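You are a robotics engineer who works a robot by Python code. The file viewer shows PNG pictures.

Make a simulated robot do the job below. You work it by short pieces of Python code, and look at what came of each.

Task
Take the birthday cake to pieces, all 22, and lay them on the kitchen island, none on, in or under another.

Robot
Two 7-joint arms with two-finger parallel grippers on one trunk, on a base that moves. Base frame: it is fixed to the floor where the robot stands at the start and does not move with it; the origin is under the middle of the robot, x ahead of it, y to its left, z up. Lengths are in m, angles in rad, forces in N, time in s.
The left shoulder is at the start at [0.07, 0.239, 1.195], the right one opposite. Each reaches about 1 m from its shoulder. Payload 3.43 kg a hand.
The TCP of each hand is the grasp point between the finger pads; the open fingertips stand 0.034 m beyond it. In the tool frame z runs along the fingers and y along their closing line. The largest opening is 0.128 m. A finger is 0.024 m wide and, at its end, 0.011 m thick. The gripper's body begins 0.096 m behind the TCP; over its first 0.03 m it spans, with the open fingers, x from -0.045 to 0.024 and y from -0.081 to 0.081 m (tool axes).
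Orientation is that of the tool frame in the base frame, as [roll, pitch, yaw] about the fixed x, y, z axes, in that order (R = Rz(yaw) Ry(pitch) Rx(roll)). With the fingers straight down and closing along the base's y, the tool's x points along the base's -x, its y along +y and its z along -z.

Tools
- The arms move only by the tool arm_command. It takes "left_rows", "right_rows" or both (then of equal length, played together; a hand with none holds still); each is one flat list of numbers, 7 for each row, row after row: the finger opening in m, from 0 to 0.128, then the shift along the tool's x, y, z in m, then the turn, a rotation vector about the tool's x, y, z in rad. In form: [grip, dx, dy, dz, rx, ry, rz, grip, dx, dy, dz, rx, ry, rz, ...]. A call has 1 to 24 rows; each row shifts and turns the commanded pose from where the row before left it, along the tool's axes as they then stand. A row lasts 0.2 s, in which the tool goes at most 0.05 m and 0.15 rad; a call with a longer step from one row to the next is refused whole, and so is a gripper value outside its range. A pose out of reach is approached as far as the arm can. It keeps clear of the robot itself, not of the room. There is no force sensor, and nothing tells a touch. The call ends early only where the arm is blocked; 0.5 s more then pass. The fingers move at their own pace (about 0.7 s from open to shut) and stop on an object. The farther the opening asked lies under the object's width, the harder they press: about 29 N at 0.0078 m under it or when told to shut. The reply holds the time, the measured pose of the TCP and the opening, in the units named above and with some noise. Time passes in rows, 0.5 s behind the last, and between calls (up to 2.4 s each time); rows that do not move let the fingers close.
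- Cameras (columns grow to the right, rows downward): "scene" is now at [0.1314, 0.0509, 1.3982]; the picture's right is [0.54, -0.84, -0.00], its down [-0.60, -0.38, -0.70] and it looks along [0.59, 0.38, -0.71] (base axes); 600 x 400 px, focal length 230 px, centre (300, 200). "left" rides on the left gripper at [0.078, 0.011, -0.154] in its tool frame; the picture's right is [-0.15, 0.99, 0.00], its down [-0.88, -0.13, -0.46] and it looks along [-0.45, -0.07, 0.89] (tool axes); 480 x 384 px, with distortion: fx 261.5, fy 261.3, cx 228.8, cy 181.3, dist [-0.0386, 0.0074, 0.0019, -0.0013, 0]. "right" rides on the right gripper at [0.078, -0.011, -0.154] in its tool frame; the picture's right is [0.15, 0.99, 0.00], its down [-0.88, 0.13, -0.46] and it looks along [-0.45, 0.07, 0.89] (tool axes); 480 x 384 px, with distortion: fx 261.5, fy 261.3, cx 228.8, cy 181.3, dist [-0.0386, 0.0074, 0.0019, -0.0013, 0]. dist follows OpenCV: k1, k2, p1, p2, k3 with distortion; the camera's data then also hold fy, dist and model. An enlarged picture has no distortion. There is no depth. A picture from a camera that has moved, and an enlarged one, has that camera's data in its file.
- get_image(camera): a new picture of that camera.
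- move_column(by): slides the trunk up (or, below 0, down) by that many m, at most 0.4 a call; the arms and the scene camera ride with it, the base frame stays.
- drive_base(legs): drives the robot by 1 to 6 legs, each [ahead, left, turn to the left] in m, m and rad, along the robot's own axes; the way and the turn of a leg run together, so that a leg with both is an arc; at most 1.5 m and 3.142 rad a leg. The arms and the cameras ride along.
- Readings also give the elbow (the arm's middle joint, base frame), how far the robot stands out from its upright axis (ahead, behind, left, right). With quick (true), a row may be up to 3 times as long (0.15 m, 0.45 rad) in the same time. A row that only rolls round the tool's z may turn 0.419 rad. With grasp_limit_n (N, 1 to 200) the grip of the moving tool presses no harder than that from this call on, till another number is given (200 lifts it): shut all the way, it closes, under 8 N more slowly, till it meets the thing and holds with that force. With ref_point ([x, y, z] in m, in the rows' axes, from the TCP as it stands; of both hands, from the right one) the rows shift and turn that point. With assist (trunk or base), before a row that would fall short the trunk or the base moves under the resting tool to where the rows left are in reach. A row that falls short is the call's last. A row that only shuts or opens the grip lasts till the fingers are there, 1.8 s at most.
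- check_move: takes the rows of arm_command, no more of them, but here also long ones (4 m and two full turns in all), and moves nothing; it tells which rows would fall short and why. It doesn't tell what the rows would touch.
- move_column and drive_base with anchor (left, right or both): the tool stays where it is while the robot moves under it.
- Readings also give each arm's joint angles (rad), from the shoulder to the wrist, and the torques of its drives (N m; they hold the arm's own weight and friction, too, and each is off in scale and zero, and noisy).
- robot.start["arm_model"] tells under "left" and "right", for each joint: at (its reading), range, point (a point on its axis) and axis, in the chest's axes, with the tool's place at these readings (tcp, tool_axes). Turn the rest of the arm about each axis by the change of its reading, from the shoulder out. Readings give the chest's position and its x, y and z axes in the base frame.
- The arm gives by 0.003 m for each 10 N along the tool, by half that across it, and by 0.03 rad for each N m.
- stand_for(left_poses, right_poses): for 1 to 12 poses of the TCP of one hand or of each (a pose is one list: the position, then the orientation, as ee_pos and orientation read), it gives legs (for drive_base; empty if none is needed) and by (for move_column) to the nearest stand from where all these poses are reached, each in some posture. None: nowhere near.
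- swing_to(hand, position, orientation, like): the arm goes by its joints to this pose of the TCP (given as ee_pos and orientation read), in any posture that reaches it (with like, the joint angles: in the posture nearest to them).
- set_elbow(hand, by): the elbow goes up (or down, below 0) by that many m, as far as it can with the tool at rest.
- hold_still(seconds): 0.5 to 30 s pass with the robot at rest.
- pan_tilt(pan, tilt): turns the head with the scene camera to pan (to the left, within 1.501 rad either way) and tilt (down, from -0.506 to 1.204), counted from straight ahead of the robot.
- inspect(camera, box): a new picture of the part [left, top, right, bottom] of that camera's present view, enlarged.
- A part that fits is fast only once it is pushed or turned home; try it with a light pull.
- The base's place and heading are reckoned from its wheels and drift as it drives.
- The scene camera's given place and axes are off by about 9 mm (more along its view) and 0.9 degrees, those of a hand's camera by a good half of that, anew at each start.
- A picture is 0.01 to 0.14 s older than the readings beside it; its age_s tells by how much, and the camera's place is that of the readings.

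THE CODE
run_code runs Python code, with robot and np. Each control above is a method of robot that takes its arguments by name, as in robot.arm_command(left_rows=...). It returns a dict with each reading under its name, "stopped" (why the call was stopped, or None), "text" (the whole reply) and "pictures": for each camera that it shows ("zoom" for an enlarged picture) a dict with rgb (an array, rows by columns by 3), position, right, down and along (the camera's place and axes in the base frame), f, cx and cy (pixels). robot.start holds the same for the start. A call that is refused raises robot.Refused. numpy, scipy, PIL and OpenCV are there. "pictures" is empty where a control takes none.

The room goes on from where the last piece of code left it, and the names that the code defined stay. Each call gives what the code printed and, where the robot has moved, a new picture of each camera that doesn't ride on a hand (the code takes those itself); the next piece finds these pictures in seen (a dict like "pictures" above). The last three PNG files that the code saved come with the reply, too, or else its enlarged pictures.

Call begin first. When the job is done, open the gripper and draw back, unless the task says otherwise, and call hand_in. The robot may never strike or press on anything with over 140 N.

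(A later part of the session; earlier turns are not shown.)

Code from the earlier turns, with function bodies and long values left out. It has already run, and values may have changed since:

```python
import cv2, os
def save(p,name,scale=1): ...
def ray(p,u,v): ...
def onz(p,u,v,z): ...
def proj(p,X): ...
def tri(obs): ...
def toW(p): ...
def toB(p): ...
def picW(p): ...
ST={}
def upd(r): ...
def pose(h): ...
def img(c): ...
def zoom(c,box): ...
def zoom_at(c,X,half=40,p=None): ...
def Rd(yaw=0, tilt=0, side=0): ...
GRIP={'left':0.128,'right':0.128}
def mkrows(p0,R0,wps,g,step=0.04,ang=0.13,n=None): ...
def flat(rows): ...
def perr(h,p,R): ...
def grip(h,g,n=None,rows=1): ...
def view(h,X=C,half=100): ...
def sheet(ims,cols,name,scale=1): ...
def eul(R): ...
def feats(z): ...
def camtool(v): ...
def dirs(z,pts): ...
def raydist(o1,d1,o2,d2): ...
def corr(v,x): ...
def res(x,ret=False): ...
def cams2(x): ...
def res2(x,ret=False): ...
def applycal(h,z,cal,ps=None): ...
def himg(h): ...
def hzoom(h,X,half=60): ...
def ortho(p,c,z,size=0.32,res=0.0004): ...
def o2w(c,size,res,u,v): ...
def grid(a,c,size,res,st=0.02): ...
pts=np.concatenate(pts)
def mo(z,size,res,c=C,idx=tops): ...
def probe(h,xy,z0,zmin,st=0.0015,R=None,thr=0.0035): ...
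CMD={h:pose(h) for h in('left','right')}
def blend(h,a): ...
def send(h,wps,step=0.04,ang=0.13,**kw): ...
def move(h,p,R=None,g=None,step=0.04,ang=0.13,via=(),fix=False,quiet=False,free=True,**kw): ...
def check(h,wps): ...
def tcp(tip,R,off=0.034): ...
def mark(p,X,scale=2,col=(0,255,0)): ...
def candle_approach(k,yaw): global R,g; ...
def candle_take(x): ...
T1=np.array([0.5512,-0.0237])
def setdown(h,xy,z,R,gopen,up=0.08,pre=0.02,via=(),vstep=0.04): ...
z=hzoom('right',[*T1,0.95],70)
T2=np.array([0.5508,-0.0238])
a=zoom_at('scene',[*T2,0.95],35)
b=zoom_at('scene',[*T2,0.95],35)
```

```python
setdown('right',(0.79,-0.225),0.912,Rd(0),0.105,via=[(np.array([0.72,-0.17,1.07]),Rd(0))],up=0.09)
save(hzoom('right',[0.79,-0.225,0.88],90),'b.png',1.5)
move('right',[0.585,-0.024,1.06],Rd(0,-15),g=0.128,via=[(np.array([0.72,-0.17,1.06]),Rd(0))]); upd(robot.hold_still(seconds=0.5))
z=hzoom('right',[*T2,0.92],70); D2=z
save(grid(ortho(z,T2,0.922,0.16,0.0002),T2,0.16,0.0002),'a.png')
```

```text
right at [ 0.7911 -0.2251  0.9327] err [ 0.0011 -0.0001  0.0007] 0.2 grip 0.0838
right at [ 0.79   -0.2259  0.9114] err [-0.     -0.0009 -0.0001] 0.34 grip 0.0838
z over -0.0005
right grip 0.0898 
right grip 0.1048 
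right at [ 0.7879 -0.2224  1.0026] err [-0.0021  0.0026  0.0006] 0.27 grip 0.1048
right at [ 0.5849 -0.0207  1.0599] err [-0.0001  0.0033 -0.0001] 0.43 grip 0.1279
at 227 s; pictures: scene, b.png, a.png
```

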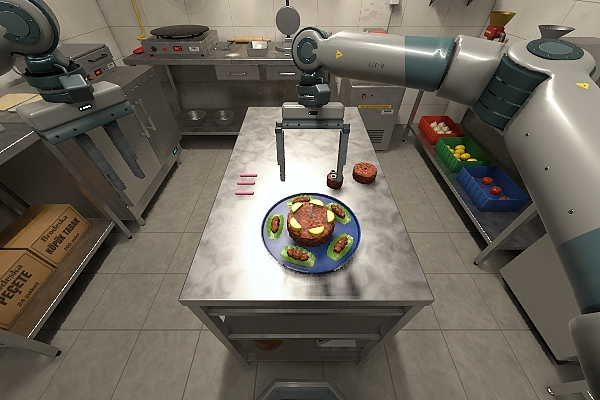

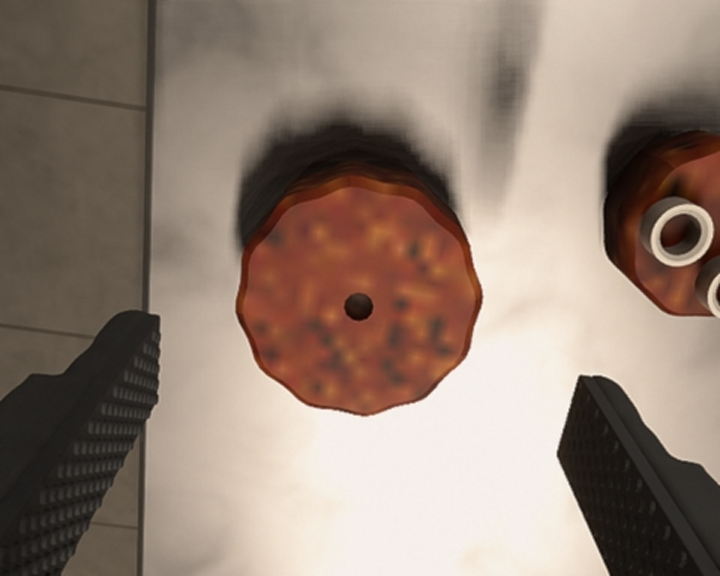

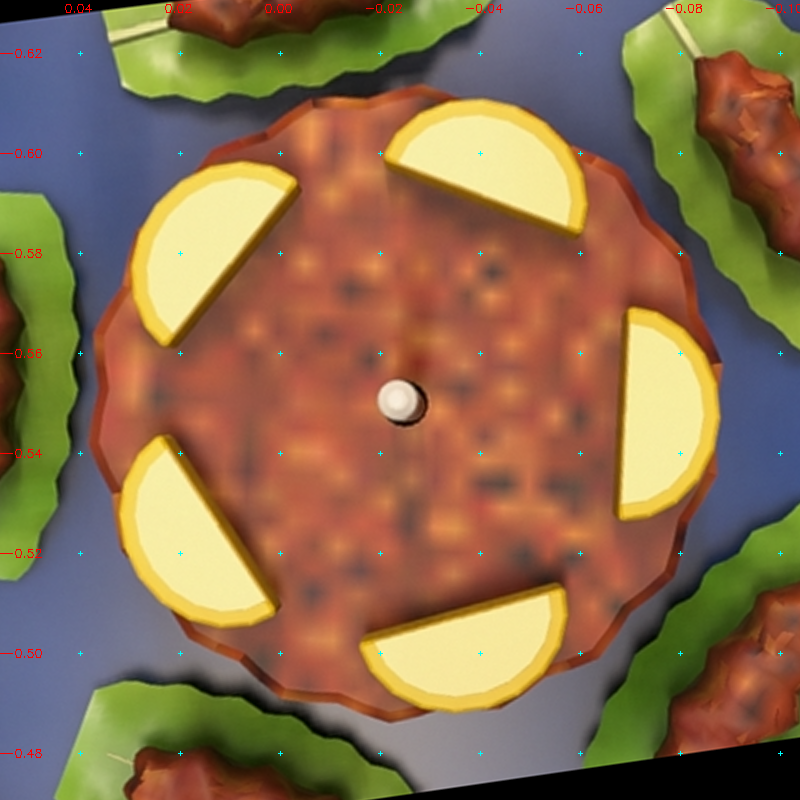

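```python
DW=np.array([0.5505,-0.0240])
move('right',[*DW,0.984],Rd(0),g=0.03,via=[(np.array([*DW,1.03]),Rd(0))],step=0.02,fix=True)
grip('right',0.0,n=3)
a=zoom_at('scene',[*DW,0.93],40); t0=ST['right_joint torques']
move('right',[*DW,0.990],Rd(0),step=0.003,free=False); upd(robot.hold_still(seconds=0.5))
b=zoom_at('scene',[*DW,0.93],40); print(t0,ST['right_joint torques'],pose('right')[0])
sheet([a,b],2,'a.png',1.3)
save(hzoom('right',[*DW,0.94],50),'b.png',1.5)
```

```text
right at [ 0.5519 -0.0237  0.9847] err [0.0014 0.0003 0.0007] 0.15 grip 0.0295
right grip 0.0067 
right at [ 0.5506 -0.0226  0.9894] err [ 0.0001  0.0014 -0.0006] 0.2 grip 0.0068
[22.68, 2.69, 8.33, -1.83, 0.13, 0.6, 0.26] [23.76, 1.03, 9.72, -2.5, 0.15, 0.4, 0.19] [ 0.5507 -0.0226  0.9894]
at 237 s; pictures: scene, a.png, b.png
```

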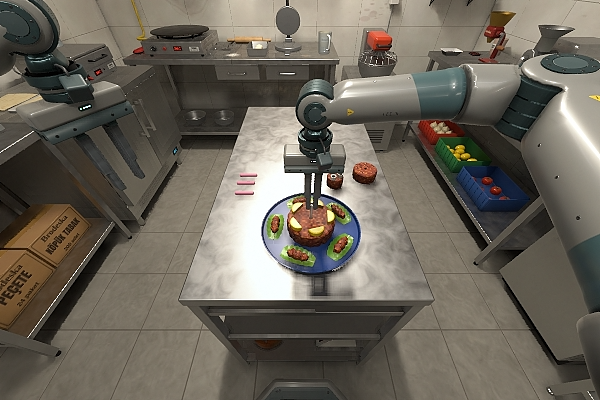

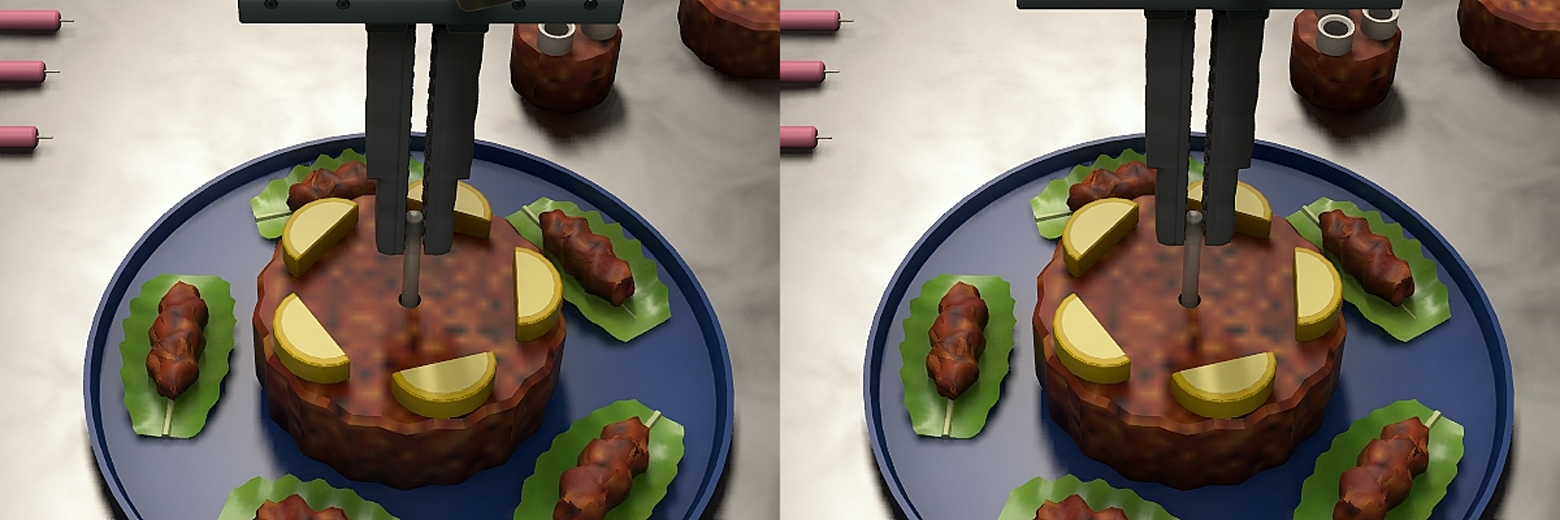

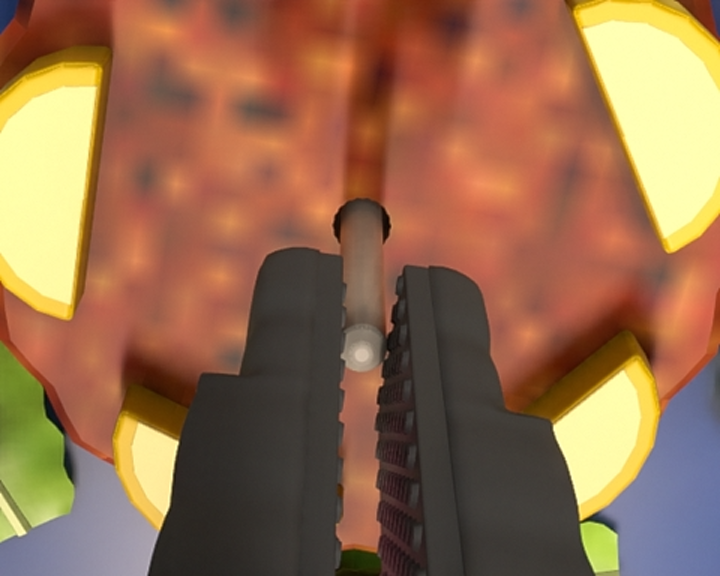

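```python
grip('right',0.03)
move('right',[0.48,-0.38,1.12],Rd(-40),via=[(np.array([*DW,1.06]),Rd(0))])
def lem(a,b):
    A=o2w(T2,0.16,0.0002,*a);B=o2w(T2,0.16,0.0002,*b); m=(A+B)/2; d=(B-A)/np.linalg.norm(B-A); n=np.array([-d[1],d[0]])
    if n@(m-T2)<0:n=-n
    yaw=(np.degrees(np.arctan2(n[1],n[0]))-90+20)%180-20
    return m+n*0.0093,yaw
LEM=[lem((386,159),(580,231)),lem((629,308),(621,519)),lem((562,589),(362,648)),lem((274,609),(163,436)),lem((168,344),(296,183))]
print(LEM)
def hover(h,xy,z,yaw,gop,zsafe=1.03,dz=0.03,look=None):
    R=Rd(yaw); p0,R0=CMD[h]
    wp=[(np.array([p0[0],p0[1],max(p0[2],zsafe)]),R0),(np.array([*xy,zsafe]),R),(np.array([*xy,z+dz]),R)]
    t=check(h,wp+[(np.array([*xy,z]),R)]); assert 'every row' in t,t
    move(h,*wp[1],via=wp[:1],g=gop,quiet=True)
    move(h,*wp[2],step=0.025,fix=True)
xy,yaw=LEM[4]
hover('left',xy,0.945,yaw,0.036,dz=0.02)
z=hzoom('left',[*xy,0.922],50); save(mark(z,[[*xy,0.922]]),'a.png')
```

```text
right grip 0.0297 
right at [ 0.4804 -0.3853  1.1219] err [ 0.0004 -0.0053  0.0019] 0.35 grip 0.0297
[(array([ 0.6004, -0.0437]), np.float64(69.63839672461388)), (array([ 0.5476, -0.0782]), np.float64(-2.1713117909148423)), (array([ 0.4981, -0.0389]), np.float64(106.4360592246357)), (array([0.5212, 0.0202]), np.float64(32.68498152072563)), (array([0.5838, 0.017 ]), np.float64(141.5142102829997))]
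left at [0.5841 0.0171 0.9653] err [0.0003 0.0001 0.0003] 0.26 grip 0.0362
at 246 s; pictures: scene, a.png
```

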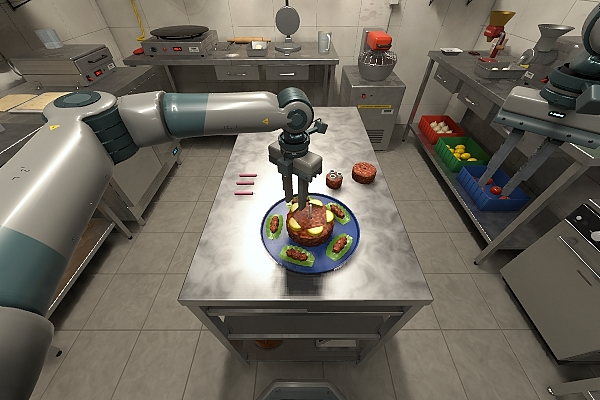

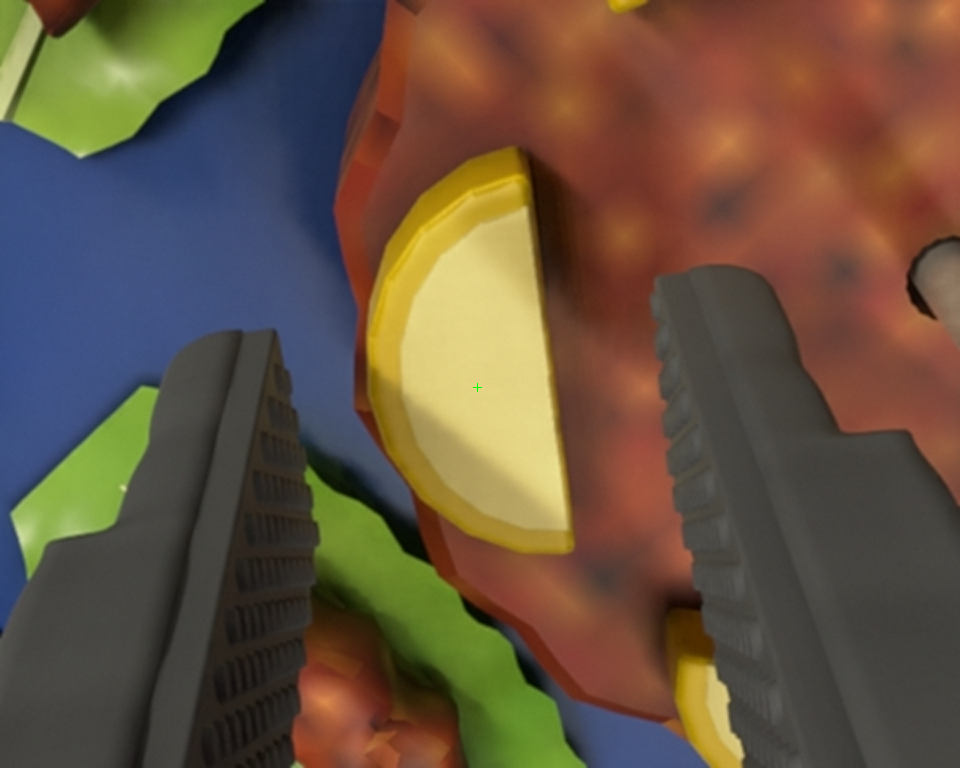

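```python
def pick(h,xy,z,n,wr,zsafe=1.03):
    R=CMD[h][1]
    move(h,[*xy,z],R,step=0.01,fix=True,free=False); zz=pose(h)[0][2]
    w=grip(h,0.0,n=n); assert wr[0]<w<wr[1],w
    move(h,[*xy,z+0.02],R,step=0.01,quiet=True,free=False)
    move(h,[*xy,zsafe],R,step=0.03,quiet=True)
    assert abs(ST[h+'_grip_width']-w)<0.003,ST[h+'_grip_width']
    return zz
zz=pick('left',xy,0.9455,8,(0.016,0.023))
a=hzoom('left',pose('left')[0]-[0,0,0.03],50)
setdown('left',(0.64,0.162),zz-0.049,Rd(90),0.036,via=[(np.array([0.64,0.162,1.03]),Rd(90))],up=0.06)
b=hzoom('left',[0.64,0.162,0.87],70); sheet([a,b],2,'a.png',1.3)
```

```text
left at [0.583  0.019  0.9444] err [-0.0008  0.002  -0.0011] 0.39 grip 0.0362
left grip 0.0197 
left at [0.6396 0.1618 0.9153] err [-0.0004 -0.0002 -0.0001] 0.3 grip 0.0196
left at [0.6393 0.1614 0.896 ] err [-0.0007 -0.0006  0.0011] 0.3 grip 0.0196
z over 0.0006
left grip 0.0253 
left grip 0.0362 
left at [0.6383 0.1612 0.955 ] err [-0.0017 -0.0008 -0.0004] 0.45 grip 0.0362
at 261 s; pictures: scene, a.png
```

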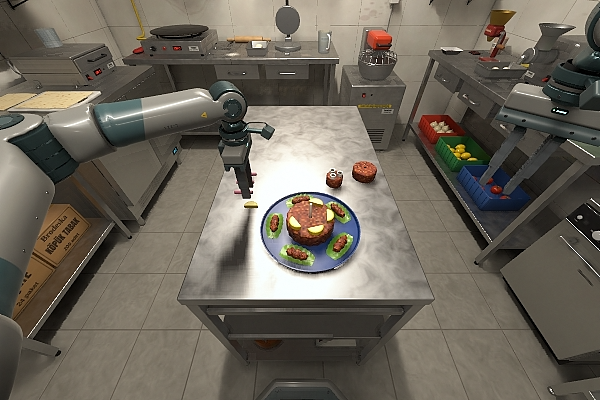

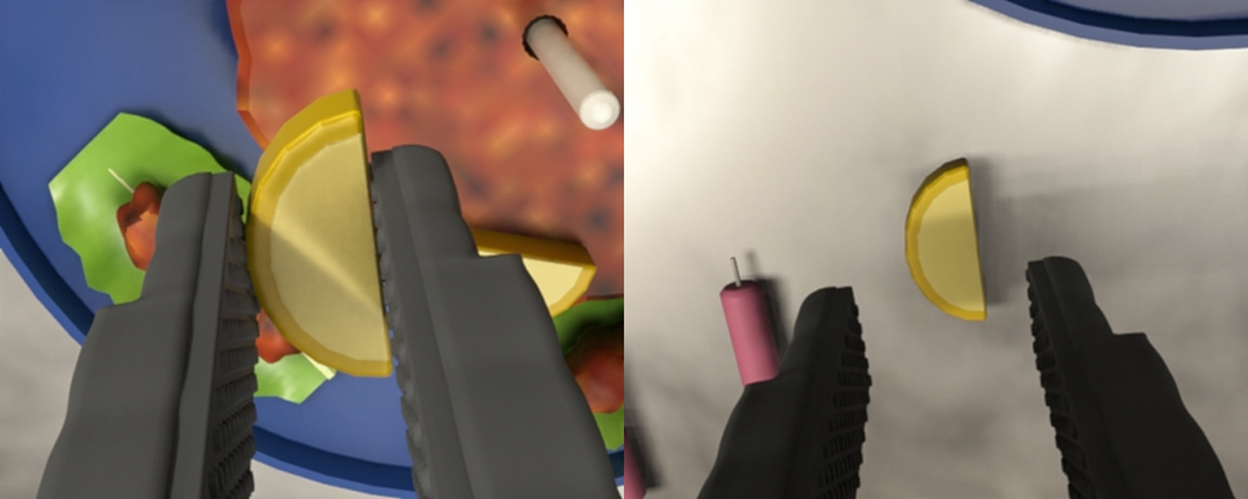

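```python
def do_lemon(i,x):
    xy,yaw=LEM[i]
    hover('left',xy,0.945,yaw,0.036,dz=0.02)
    a=mark(hzoom('left',[*xy,0.922],50),[[*xy,0.922]],1)
    zz=pick('left',xy,0.9455,8,(0.016,0.023))
    setdown('left',(x,0.162),zz-0.049,Rd(90),0.036,via=[(np.array([x,0.162,1.03]),Rd(90))],up=0.06)
    return [a,hzoom('left',[x,0.162,0.87],70)]
ims=do_lemon(0,0.585)+do_lemon(1,0.53); sheet(ims,2,'a.png')
```

```text
left at [ 0.5997 -0.0434  0.9655] err [-0.0007  0.0003  0.0005] 0.15 grip 0.0362
left at [ 0.6    -0.0436  0.9446] err [-0.0004  0.0002 -0.0009] 0.39 grip 0.0362
left grip 0.0191 
left at [0.5846 0.1622 0.9145] err [-0.0004  0.0002 -0.0011] 0.28 grip 0.019
left at [0.583 0.162 0.895] err [-0.002  -0.     -0.0001] 0.28 grip 0.019
z over -0.0006
left grip 0.0256 
left grip 0.0359 
left at [0.586  0.1606 0.9554] err [ 0.001  -0.0014 -0.0002] 0.34 grip 0.0359
left at [ 0.5469 -0.0784  0.9644] err [-0.0008 -0.0002 -0.0006] 0.18 grip 0.0359
left at [ 0.5471 -0.0789  0.945 ] err [-0.0005 -0.0007 -0.0005] 0.26 grip 0.0359
left grip 0.0193 
left at [0.5307 0.1616 0.9156] err [ 0.0007 -0.0004 -0.0004] 0.34 grip 0.0193
left at [0.5316 0.1624 0.8972] err [0.0016 0.0004 0.0017] 0.34 grip 0.0193
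z over 0.0011
left at [0.5307 0.1619 0.8954] err [ 0.0007 -0.0001  0.0014] 0.34 grip 0.0193
left grip 0.0254 
left grip 0.0363 
left at [0.5312 0.1636 0.9574] err [0.0012 0.0016 0.0014] 0.29 grip 0.0363
at 303 s; pictures: scene, a.png
```

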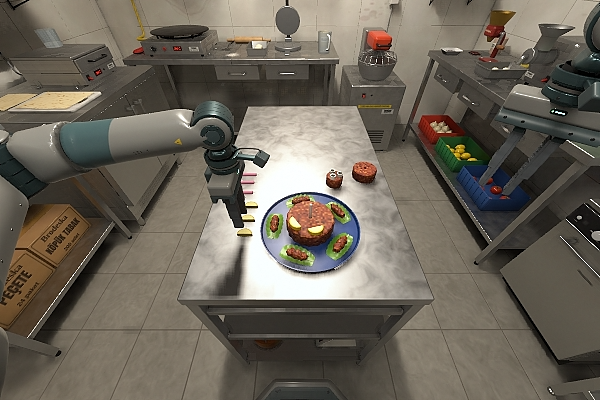

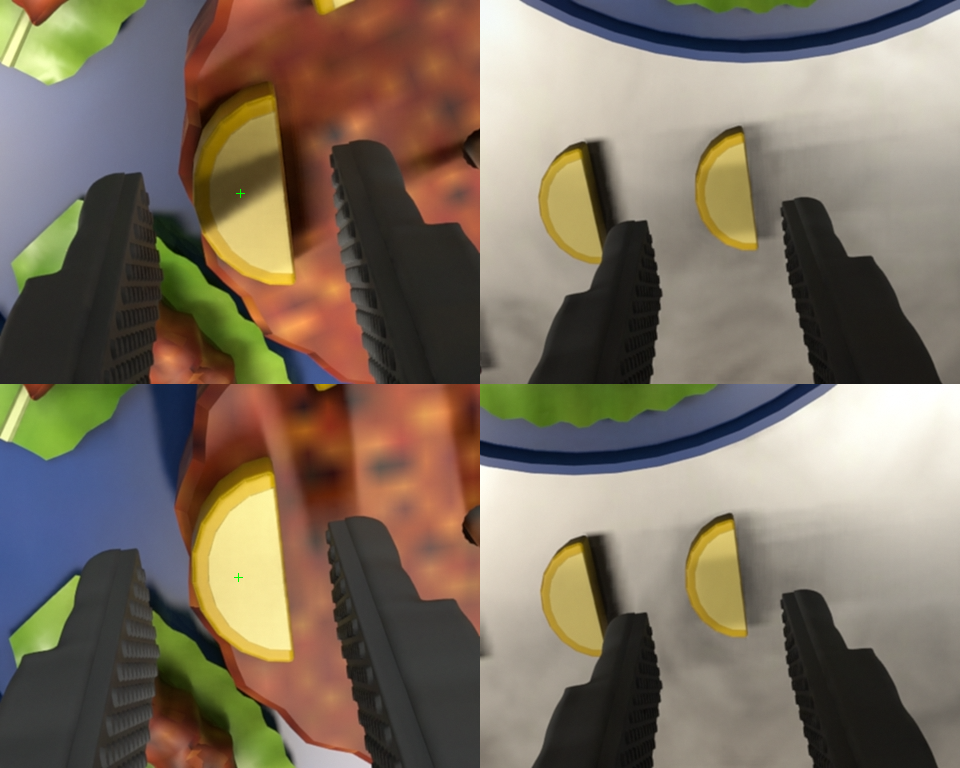

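```python
ims=do_lemon(2,0.475)+do_lemon(3,0.42); sheet(ims,2,'a.png')
move('left',[0.58,-0.024,1.15],Rd(0,-15),g=0.128,via=[(np.array([0.45,0.16,1.08]),Rd(70))],fix=True)
K0=hzoom('left',[*T2,0.88],100)
save(grid(ortho(K0,T2,0.880,0.3,0.0003),T2,0.3,0.0003),'b.png')
```

```text
left at [ 0.4999 -0.04    0.9661] err [ 0.0018 -0.001   0.0011] 0.09 grip 0.0363
left at [ 0.4994 -0.0387  0.945 ] err [ 0.0013  0.0003 -0.0005] 0.44 grip 0.0363
left grip 0.0191 
left at [0.4743 0.1627 0.9154] err [-0.0007  0.0007 -0.0006] 0.29 grip 0.0191
left at [0.4729 0.1626 0.8964] err [-0.0021  0.0006  0.0009] 0.27 grip 0.0191
z over 0.0004
left grip 0.0254 
left grip 0.0364 
left at [0.4739 0.1629 0.9556] err [-0.0011  0.0009 -0.0004] 0.39 grip 0.0364
left at [0.5213 0.0205 0.9651] err [0.0001 0.0003 0.0001] 0.35 grip 0.0364
left at [0.5215 0.0197 0.9456] err [ 0.0003 -0.0006  0.0001] 0.28 grip 0.0364
left grip 0.0193 
left at [0.421  0.1623 0.9161] err [ 0.001   0.0003 -0.0005] 0.25 grip 0.0192
left at [0.4216 0.1616 0.8964] err [ 0.0016 -0.0004  0.0003] 0.29 grip 0.0192
z over -0.0004
left grip 0.0251 
left grip 0.0362 
left at [0.4212 0.1596 0.9562] err [ 0.0012 -0.0024 -0.0004] 0.24 grip 0.0362
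left at [ 0.5794 -0.0247  1.1506] err [-0.0006 -0.0007  0.0006] 0.06 grip 0.1278
at 346 s; pictures: scene, a.png, b.png
```

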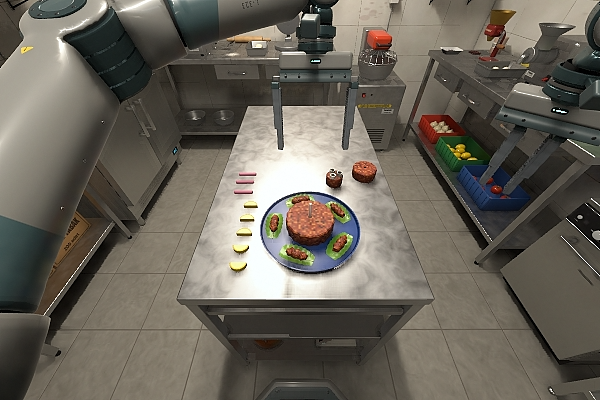

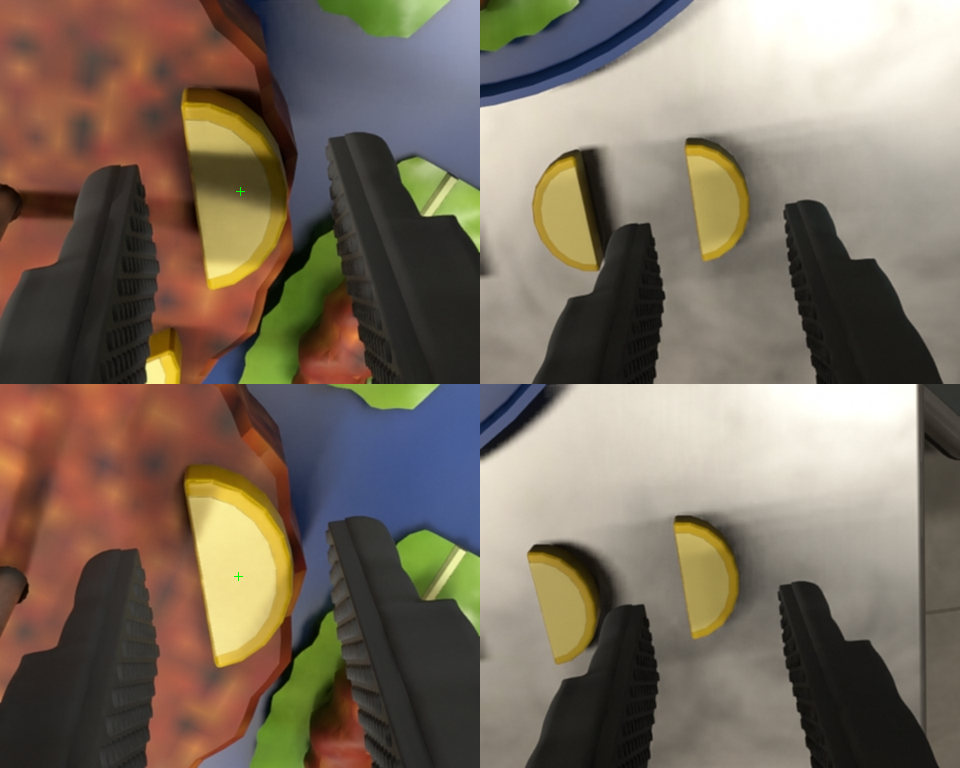

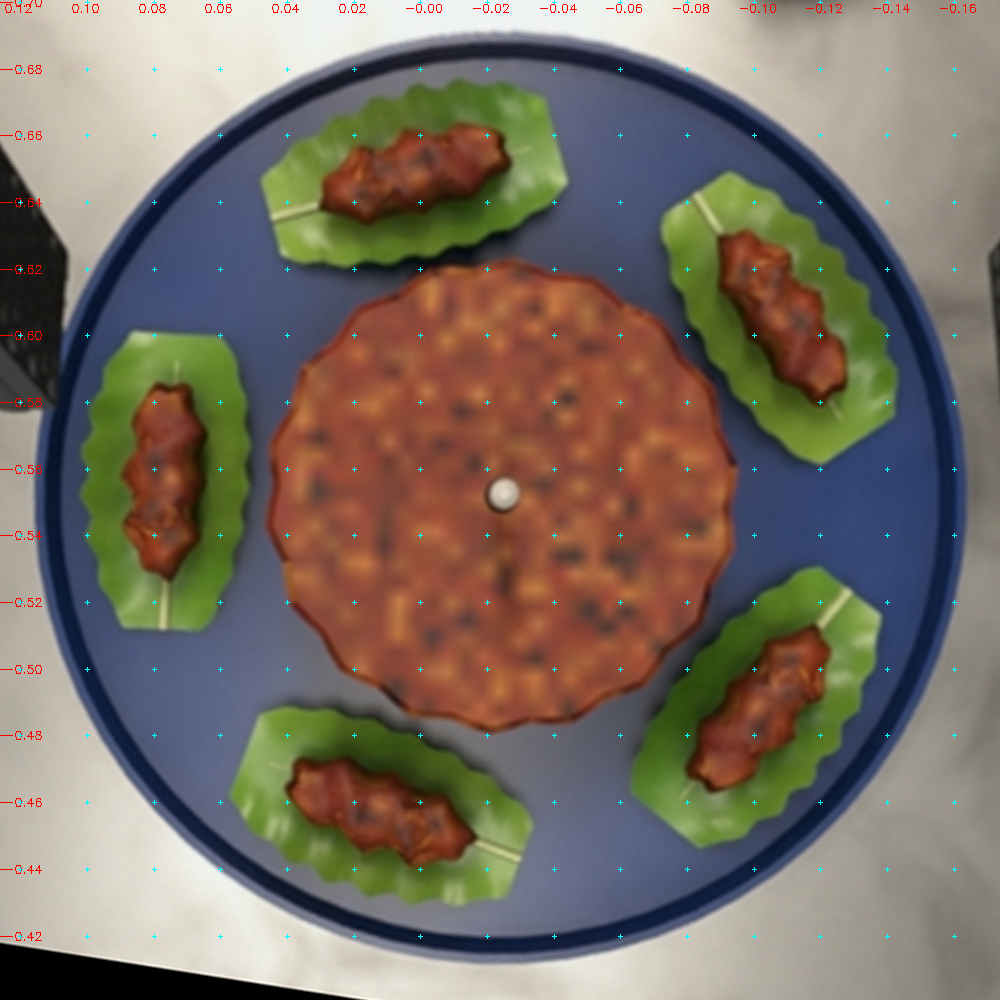

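```python
f=lambda u,v:o2w(T2,0.3,0.0003,u,v)
KO=[]
for a,b in [((322,203),(510,148)),((727,237),(833,395)),((818,632),(700,783)),((476,843),(290,778)),((165,578),(171,384))]:
    A=f(*a);B=f(*b); d=B-A; KO.append(((A+B)/2,(np.degrees(np.arctan2(d[1],d[0]))+20)%180-20))
LF=[]
for a,b in [((271,220),(557,140)),((696,195),(858,440)),((850,590),(665,820)),((520,860),(245,755)),((163,630),(178,333))]:
    A=f(*a);B=f(*b); d=B-A; LF.append(((A+B)/2,np.degrees(np.arctan2(d[1],d[0])),np.linalg.norm(d)))
print(KO);print(LF)
a=np.full((800,1200,3),255,np.uint8)
for off,sc in ((0,1),(400,1)):
  for z in np.arange(0.86,0.893,0.005):
    v=off+int((0.895-z)*10000); cv2.line(a,(0,v),(1200,v),(200,200,200),1); cv2.putText(a,'%.3f'%z,(1140,v),0,0.5,(0,0,0),1)
for t in np.arange(-0.05,0.051,0.01): cv2.line(a,(600+int(t*10000),0),(600+int(t*10000),800),(220,220,220),1)
for c,ang,L in LF:
    d=np.array([np.cos(np.radians(ang)),np.sin(np.radians(ang))]); n=np.array([-d[1],d[0]])
    s_=(pts[:,:2]-c)@d; t_=(pts[:,:2]-c)@n; ok=(abs(s_)<0.05)&(abs(t_)<0.03)&(pts[:,2]<0.895)
    for ss,tt,zz in zip(s_[ok],t_[ok],pts[ok,2]):
        if abs(ss)<0.025: cv2.circle(a,(600+int(tt*10000),int((0.895-zz)*10000)),2,(200,0,0),-1)
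        cv2.circle(a,(600+int(ss*10000),400+int((0.895-zz)*10000)),2,(0,0,200) if abs(tt)<0.008 else (0,180,0),-1)
save(a,'a.png')
save(zoom_at('scene',[0.556,0.077,0.87],22),'b.png',1.5)
```

```text
[(array([0.648 , 0.0012]), np.float64(106.30700541631306)), (array([ 0.6058, -0.108 ]), np.float64(33.857110141660684)), (array([ 0.4884, -0.1017]), np.float64(141.9939049541546)), (array([0.4575, 0.0111]), np.float64(70.73740085871799)), (array([0.5564, 0.0756]), np.float64(-1.771469740034071))]
[(array([0.6466, 0.0018]), np.float64(-74.37261626087893), np.float64(0.08909343410150941)), (array([ 0.6054, -0.1071]), np.float64(-146.52634609834), np.float64(0.08811475472359896)), (array([ 0.4891, -0.1012]), np.float64(141.18861596324157), np.float64(0.08855083285887261)), (array([0.4584, 0.0113]), np.float64(69.10223450116115), np.float64(0.08830911617721013)), (array([0.5562, 0.0749]), np.float64(-2.891269596220556), np.float64(0.08921356399113316))]
at 346 s; pictures: a.png, b.png
```

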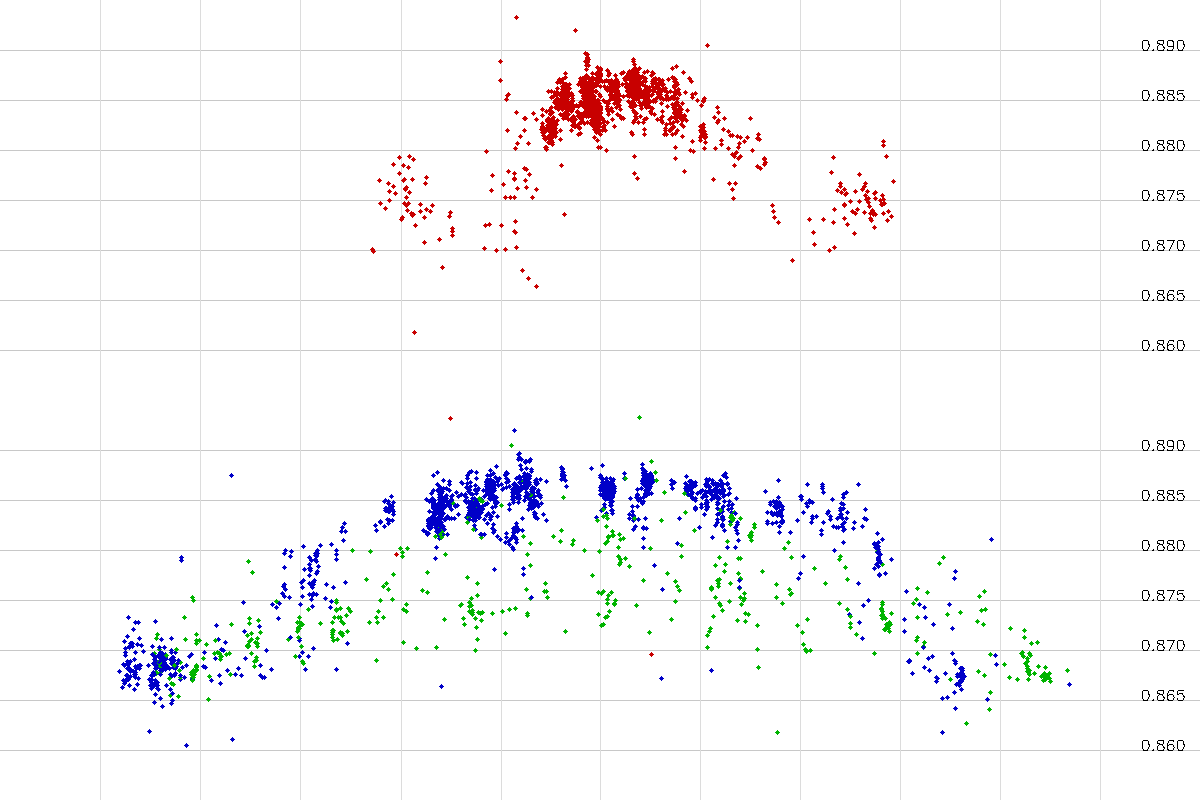

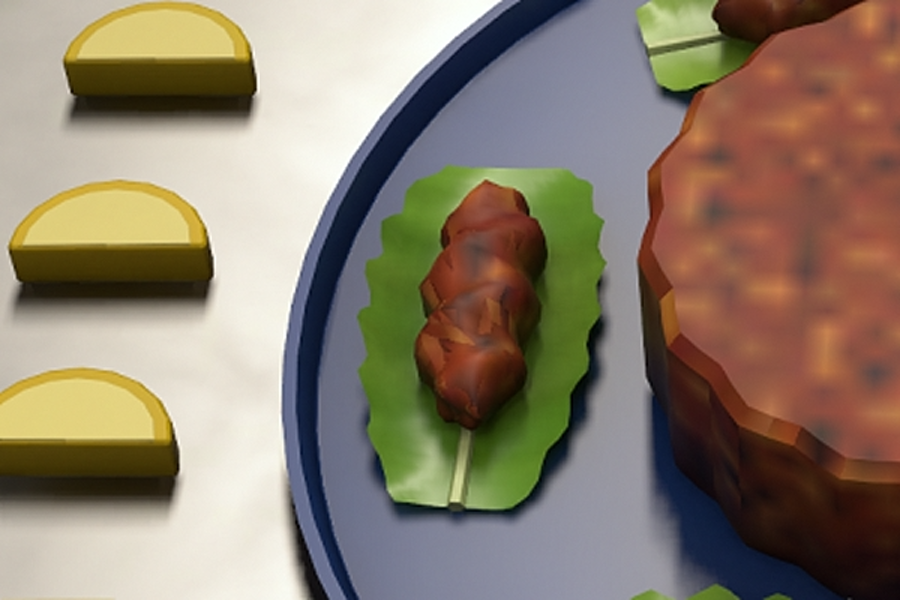

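```python
xy,yaw=KO[4]
hover('left',xy,0.910,yaw,0.034,dz=0.018)
z=hzoom('left',[*xy,0.88],60); save(mark(z,[[*xy,0.878]]),'a.png')
save(zoom_at('scene',[*xy,0.89],25),'b.png',1.5)
```

```text
left at [0.5546 0.0752 0.9262] err [-0.0018 -0.0004 -0.0018] 0.41 grip 0.0352
at 356 s; pictures: scene, a.png, b.png
```

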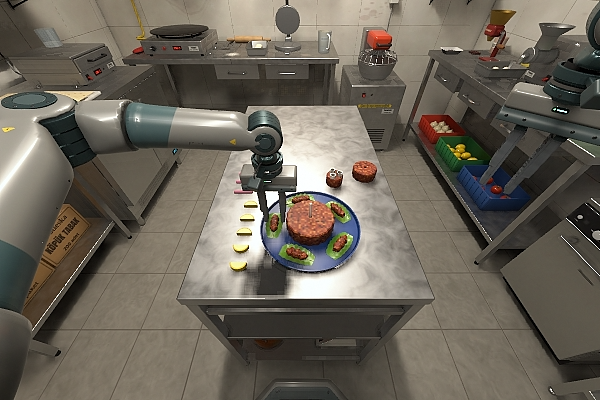

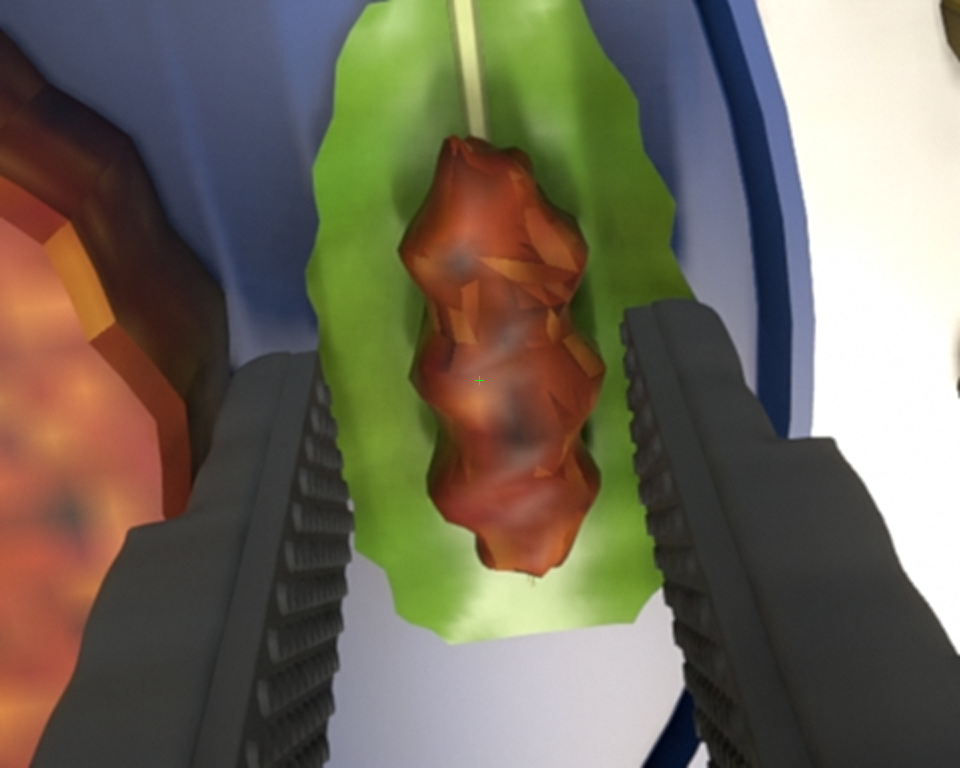

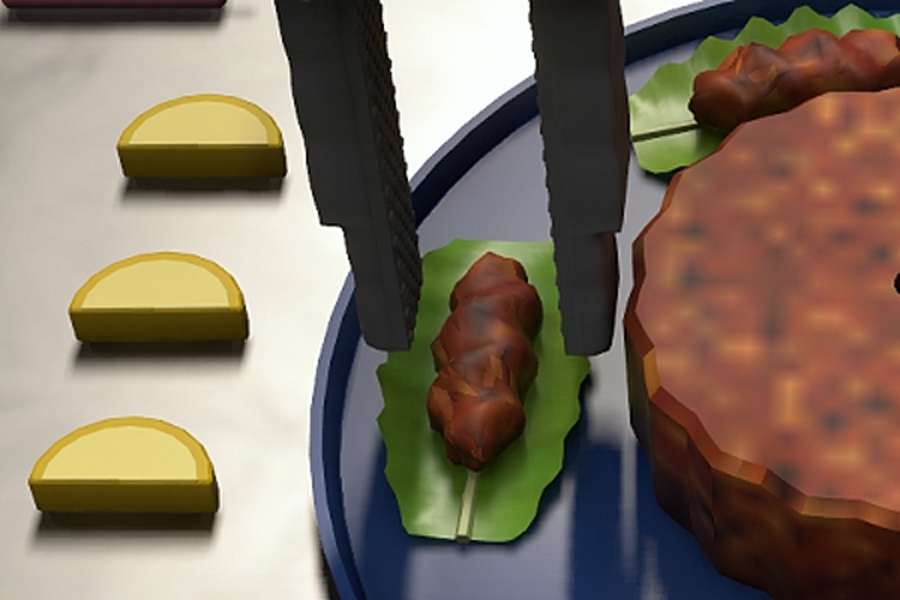

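```python
def blob(z,xy,zz,kind,size=0.11,res=0.0003):
    o=ortho(z,xy,zz,size,res).astype(float); r_,g_,b_=o[...,0],o[...,1],o[...,2]
    m=((r_>1.25*g_)&(r_>1.3*b_)&(r_>25)) if kind=='meat' else ((g_>1.03*r_)&(g_>1.2*b_))
    m=cv2.morphologyEx(m.astype(np.uint8),cv2.MORPH_CLOSE,np.ones((11,11),np.uint8)); m=cv2.morphologyEx(m,cv2.MORPH_OPEN,np.ones((5,5),np.uint8))
    n,lab,st,cen=cv2.connectedComponentsWithStats(m); c0=np.array([m.shape[1]/2,m.shape[0]/2])
    k=min([i for i in range(1,n) if st[i,4]>2000],key=lambda i:np.linalg.norm(cen[i]-c0))
    cnt=max(cv2.findContours((lab==k).astype(np.uint8),cv2.RETR_EXTERNAL,cv2.CHAIN_APPROX_NONE)[0],key=cv2.contourArea)
    mm=np.zeros_like(m); cv2.fillConvexPoly(mm,cv2.convexHull(cnt),1)
    v,u=np.nonzero(mm); P=o2w(xy,size,res,u,v).T; c=P.mean(0); w,V=np.linalg.eigh(np.cov((P-c).T)); d=V[:,1]
    L=np.ptp((P-c)@d); Wd=np.ptp((P-c)@V[:,0])
    o=o.astype(np.uint8); cv2.drawContours(o,[cv2.convexHull(cnt)],-1,(0,255,255),1)
    return c,np.degrees(np.arctan2(d[1],d[0])),L,Wd,o
c,ang,L,Wd,o=blob(z,xy,0.878,'meat'); print(c,ang,L,Wd)
def near(a,ref,per=180): return ref+(a-ref+per/2)%per-per/2
move('left',[*c,0.927],Rd(near(ang,yaw)),fix=True)
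zz=pick('left',c,0.910,8,(0.015,0.028))
a=hzoom('left',pose('left')[0]-[0,0,0.03],60)
sheet([o,a],2,'a.png',1.3); save(zoom_at('scene',[*xy,0.94],50),'b.png',1.5)
```

```text
[0.5559 0.079 ] 176.63682901763758 0.059720377143886075 0.02399445131064326
left at [0.5553 0.079  0.9269] err [-0.0006 -0.     -0.0001] 0.42 grip 0.0352
left at [0.5557 0.0792 0.9108] err [-0.0002  0.0001  0.0008] 0.32 grip 0.035
left grip 0.025
at 364 s; pictures: scene, a.png, b.png
```

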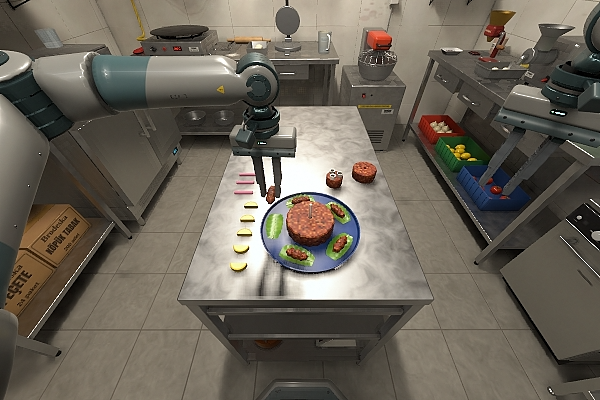

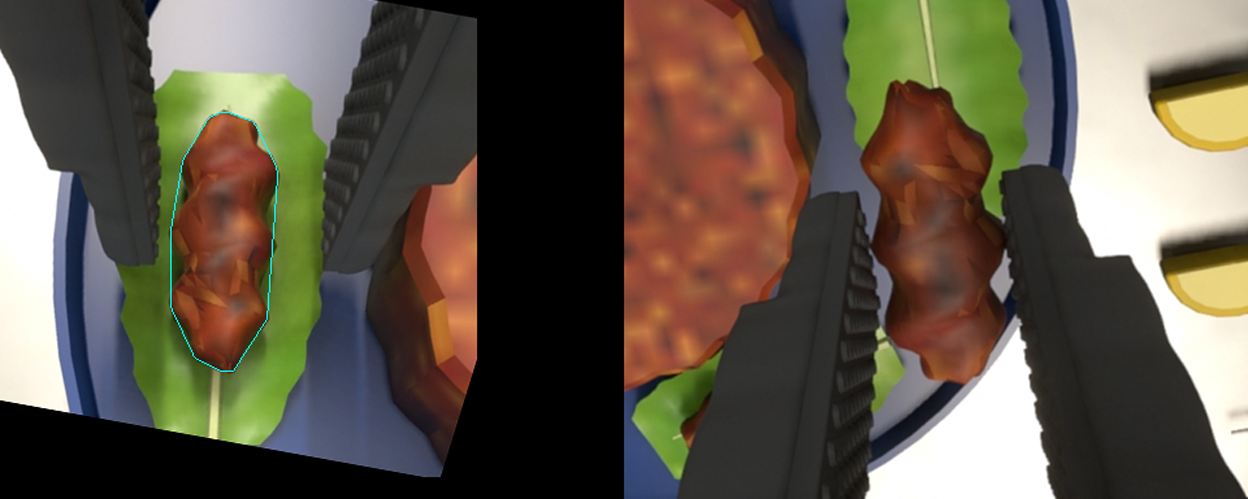

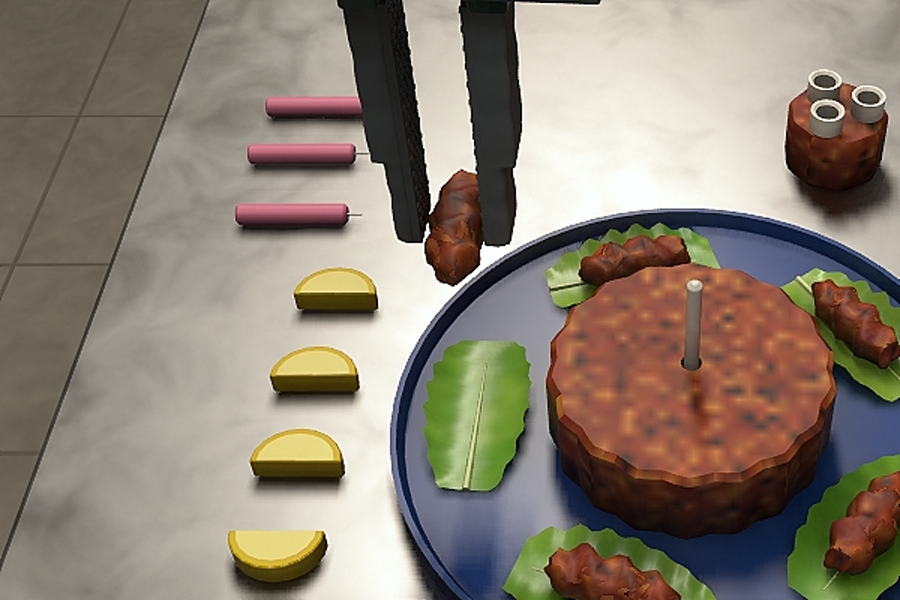

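```python
setdown('left',(0.64,0.233),zz-0.007,Rd(90),0.038,via=[(np.array([0.64,0.233,1.03]),Rd(90))],up=0.06)
b=hzoom('left',[0.64,0.233,0.87],70)
def meat_line(i):
    xy,yaw=KO[i]
    hover('left',xy,0.910,yaw,0.035,dz=0.03)
    z=hzoom('left',[*xy,0.88],60)
    c,ang,L,Wd,o=blob(z,xy,0.878,'meat'); print('blob',c,c-xy,ang,L,Wd)
    assert np.linalg.norm(c-xy)<0.006 and 0.052<L<0.066 and Wd<0.028
    move('left',[*c,0.927],Rd(near(ang,yaw)),fix=True,step=0.015)
    return c,o
c,o=meat_line(0); sheet([b,o],2,'a.png',1.3)
```

```text
left at [0.6392 0.2325 0.9238] err [-0.0008 -0.0005 -0.    ] 0.11 grip 0.025
left at [0.6394 0.2321 0.9028] err [-0.0006 -0.0009 -0.0005] 0.11 grip 0.025
z over -0.001
left grip 0.0306 
left grip 0.0377 
left at [0.64   0.2309 0.9602] err [-0.     -0.0021 -0.0036] 0.07 grip 0.0377
left at [0.6471 0.0001 0.9412] err [-0.0009 -0.0011  0.0012] 0.36 grip 0.035
blob [0.6498 0.0013] [0.0018 0.0001] 105.1987231286271 0.061122635825631 0.024862381443889095
left at [0.6501 0.0007 0.928 ] err [ 0.0003 -0.0006  0.001 ] 0.28 grip 0.035
at 380 s; pictures: scene, a.png
```

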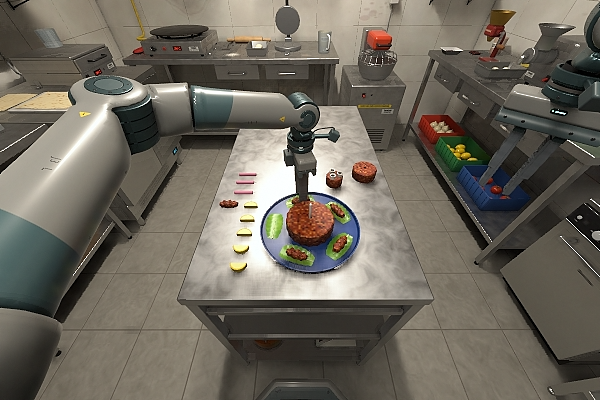

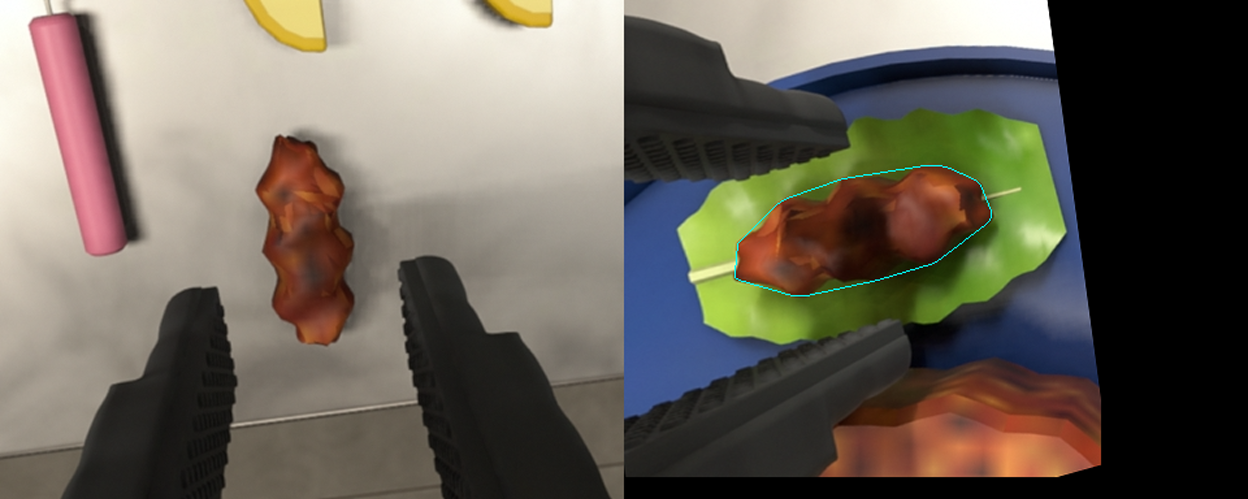

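```python
def meat_move(c,x):
    zz=pick('left',c,0.910,8,(0.019,0.029))
    setdown('left',(x,0.233),zz-0.007,Rd(90),0.038,via=[(np.array([x,0.233,1.03]),Rd(90))],up=0.06)
    return hzoom('left',[x,0.233,0.87],80)
ims=[meat_move(c,0.585)]
c,o=meat_line(1); ims+=[o,meat_move(c,0.53)]; sheet(ims,3,'a.png')
```

```text
left at [0.6491 0.0008 0.9101] err [-0.0007 -0.0005  0.0001] 0.36 grip 0.035
left grip 0.0247 
left at [0.5846 0.2312 0.922 ] err [-0.0004 -0.0018 -0.0011] 0.25 grip 0.0247
left at [0.5862 0.2315 0.902 ] err [ 0.0012 -0.0015 -0.0006] 0.42 grip 0.0247
z over -0.0022
left grip 0.0306 
left grip 0.0377 
left at [0.5846 0.2312 0.962 ] err [-0.0004 -0.0018 -0.0011] 0.37 grip 0.0377
left at [ 0.6063 -0.1094  0.9406] err [ 0.0005 -0.0014  0.0006] 0.23 grip 0.0346
blob [ 0.6061 -0.1099] [ 0.0003 -0.0019] -147.2560165181092 0.06117758414019877 0.02442612406171373
left at [ 0.6068 -0.1098  0.9262] err [ 0.0007  0.0001 -0.0008] 0.38 grip 0.0346
left at [ 0.6068 -0.1105  0.9098] err [ 0.0007 -0.0006 -0.0002] 0.22 grip 0.0346
left grip 0.025 
left at [0.5299 0.2326 0.9228] err [-0.0001 -0.0004 -0.    ] 0.52 grip 0.025
left at [0.5307 0.2323 0.9028] err [ 0.0007 -0.0007  0.0005] 0.41 grip 0.025
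z over -0.0001
left grip 0.0309 
left grip 0.0381 
left at [0.5319 0.2321 0.9638] err [ 0.0019 -0.0009  0.001 ] 0.51 grip 0.0381
at 415 s; pictures: scene, a.png
```

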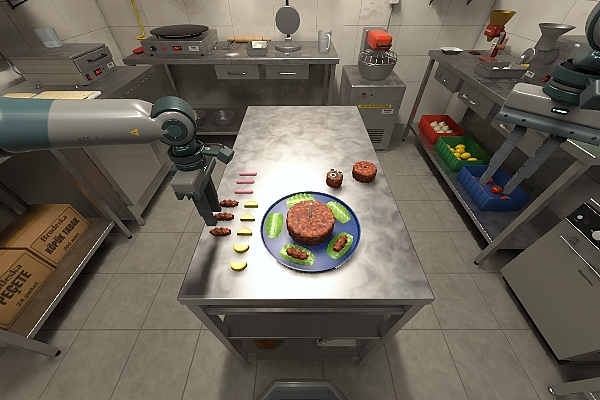

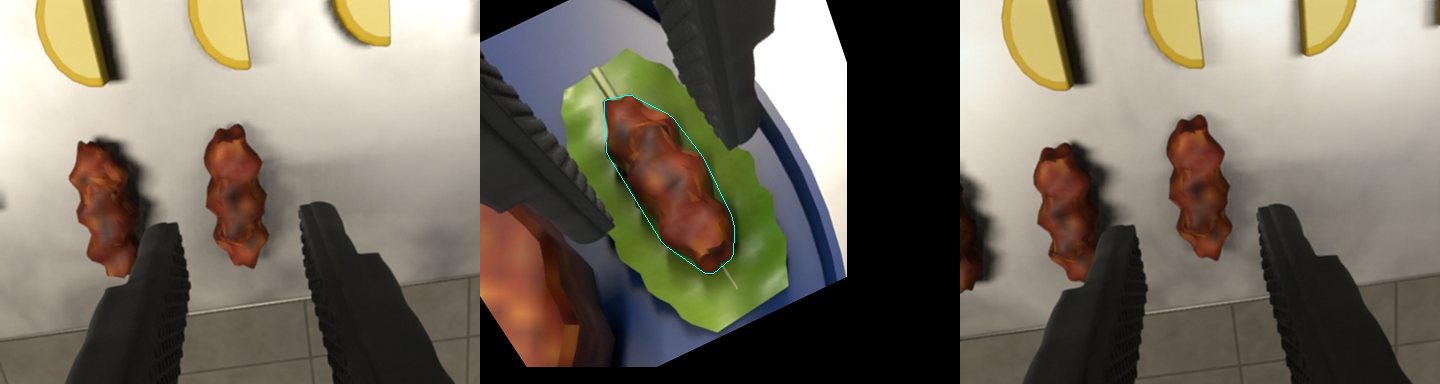

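```python
c,o=meat_line(2); ims=[o,meat_move(c,0.475)]
c,o=meat_line(3); ims+=[o,meat_move(c,0.42)]; sheet(ims,4,'a.png',0.8)
move('left',[0.587,-0.030,1.06],Rd(0,-15),g=0.128,via=[(np.array([0.45,0.2,1.06]),Rd(70))],fix=True)
B0=hzoom('left',[*T2,0.905],70); print(B0['position'])
save(grid(ortho(B0,T2,0.905,0.16,0.0002),T2,0.16,0.0002),'b.png')
```

```text
left at [ 0.4891 -0.1016  0.9405] err [0.0007 0.     0.0005] 0.31 grip 0.0347
blob [ 0.4879 -0.1039] [-0.0005 -0.0022] 141.03556007424885 0.059994309079910615 0.024549919261497428
left at [ 0.489  -0.1026  0.9283] err [0.0011 0.0012 0.0013] 0.19 grip 0.0347
left at [ 0.4871 -0.1034  0.9097] err [-0.0007  0.0004 -0.0003] 0.19 grip 0.0347
left grip 0.0245 
left at [0.4752 0.2306 0.9228] err [ 0.0002 -0.0024  0.0001] 0.17 grip 0.0244
left at [0.4743 0.2312 0.9029] err [-0.0007 -0.0018  0.0007] 0.27 grip 0.0244
z over 0.0002
left grip 0.0305 
left grip 0.0382 
left at [0.4766 0.2301 0.9633] err [ 0.0016 -0.0029  0.0006] 0.27 grip 0.0382
left at [0.4565 0.0119 0.9395] err [-0.001   0.0008 -0.0005] 0.53 grip 0.0354
blob [0.4546 0.0128] [-0.0029  0.0017] 68.90142305499548 0.05965838657171088 0.024771378885565264
left at [0.4549 0.0123 0.9268] err [ 0.0003 -0.0005 -0.0002] 0.43 grip 0.0354
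left at [0.455  0.0136 0.9106] err [0.0004 0.0008 0.0006] 0.23 grip 0.0354
left grip 0.0248 
left at [0.4196 0.2334 0.9237] err [-0.0004  0.0004  0.0001] 0.12 grip 0.0248
left at [0.4188 0.2334 0.9042] err [-0.0012  0.0004  0.0011] 0.12 grip 0.0248
z over 0.0005
left grip 0.0308 
left grip 0.038 
left at [0.4205 0.2304 0.9652] err [ 0.0005 -0.0026  0.0016] 0.15 grip 0.038
left at [ 0.5874 -0.0315  1.0611] err [ 0.0004 -0.0015  0.0011] 0.19 grip 0.1274
[ 0.5547 -0.0245  1.2249]
at 465 s; pictures: scene, a.png, b.png
```

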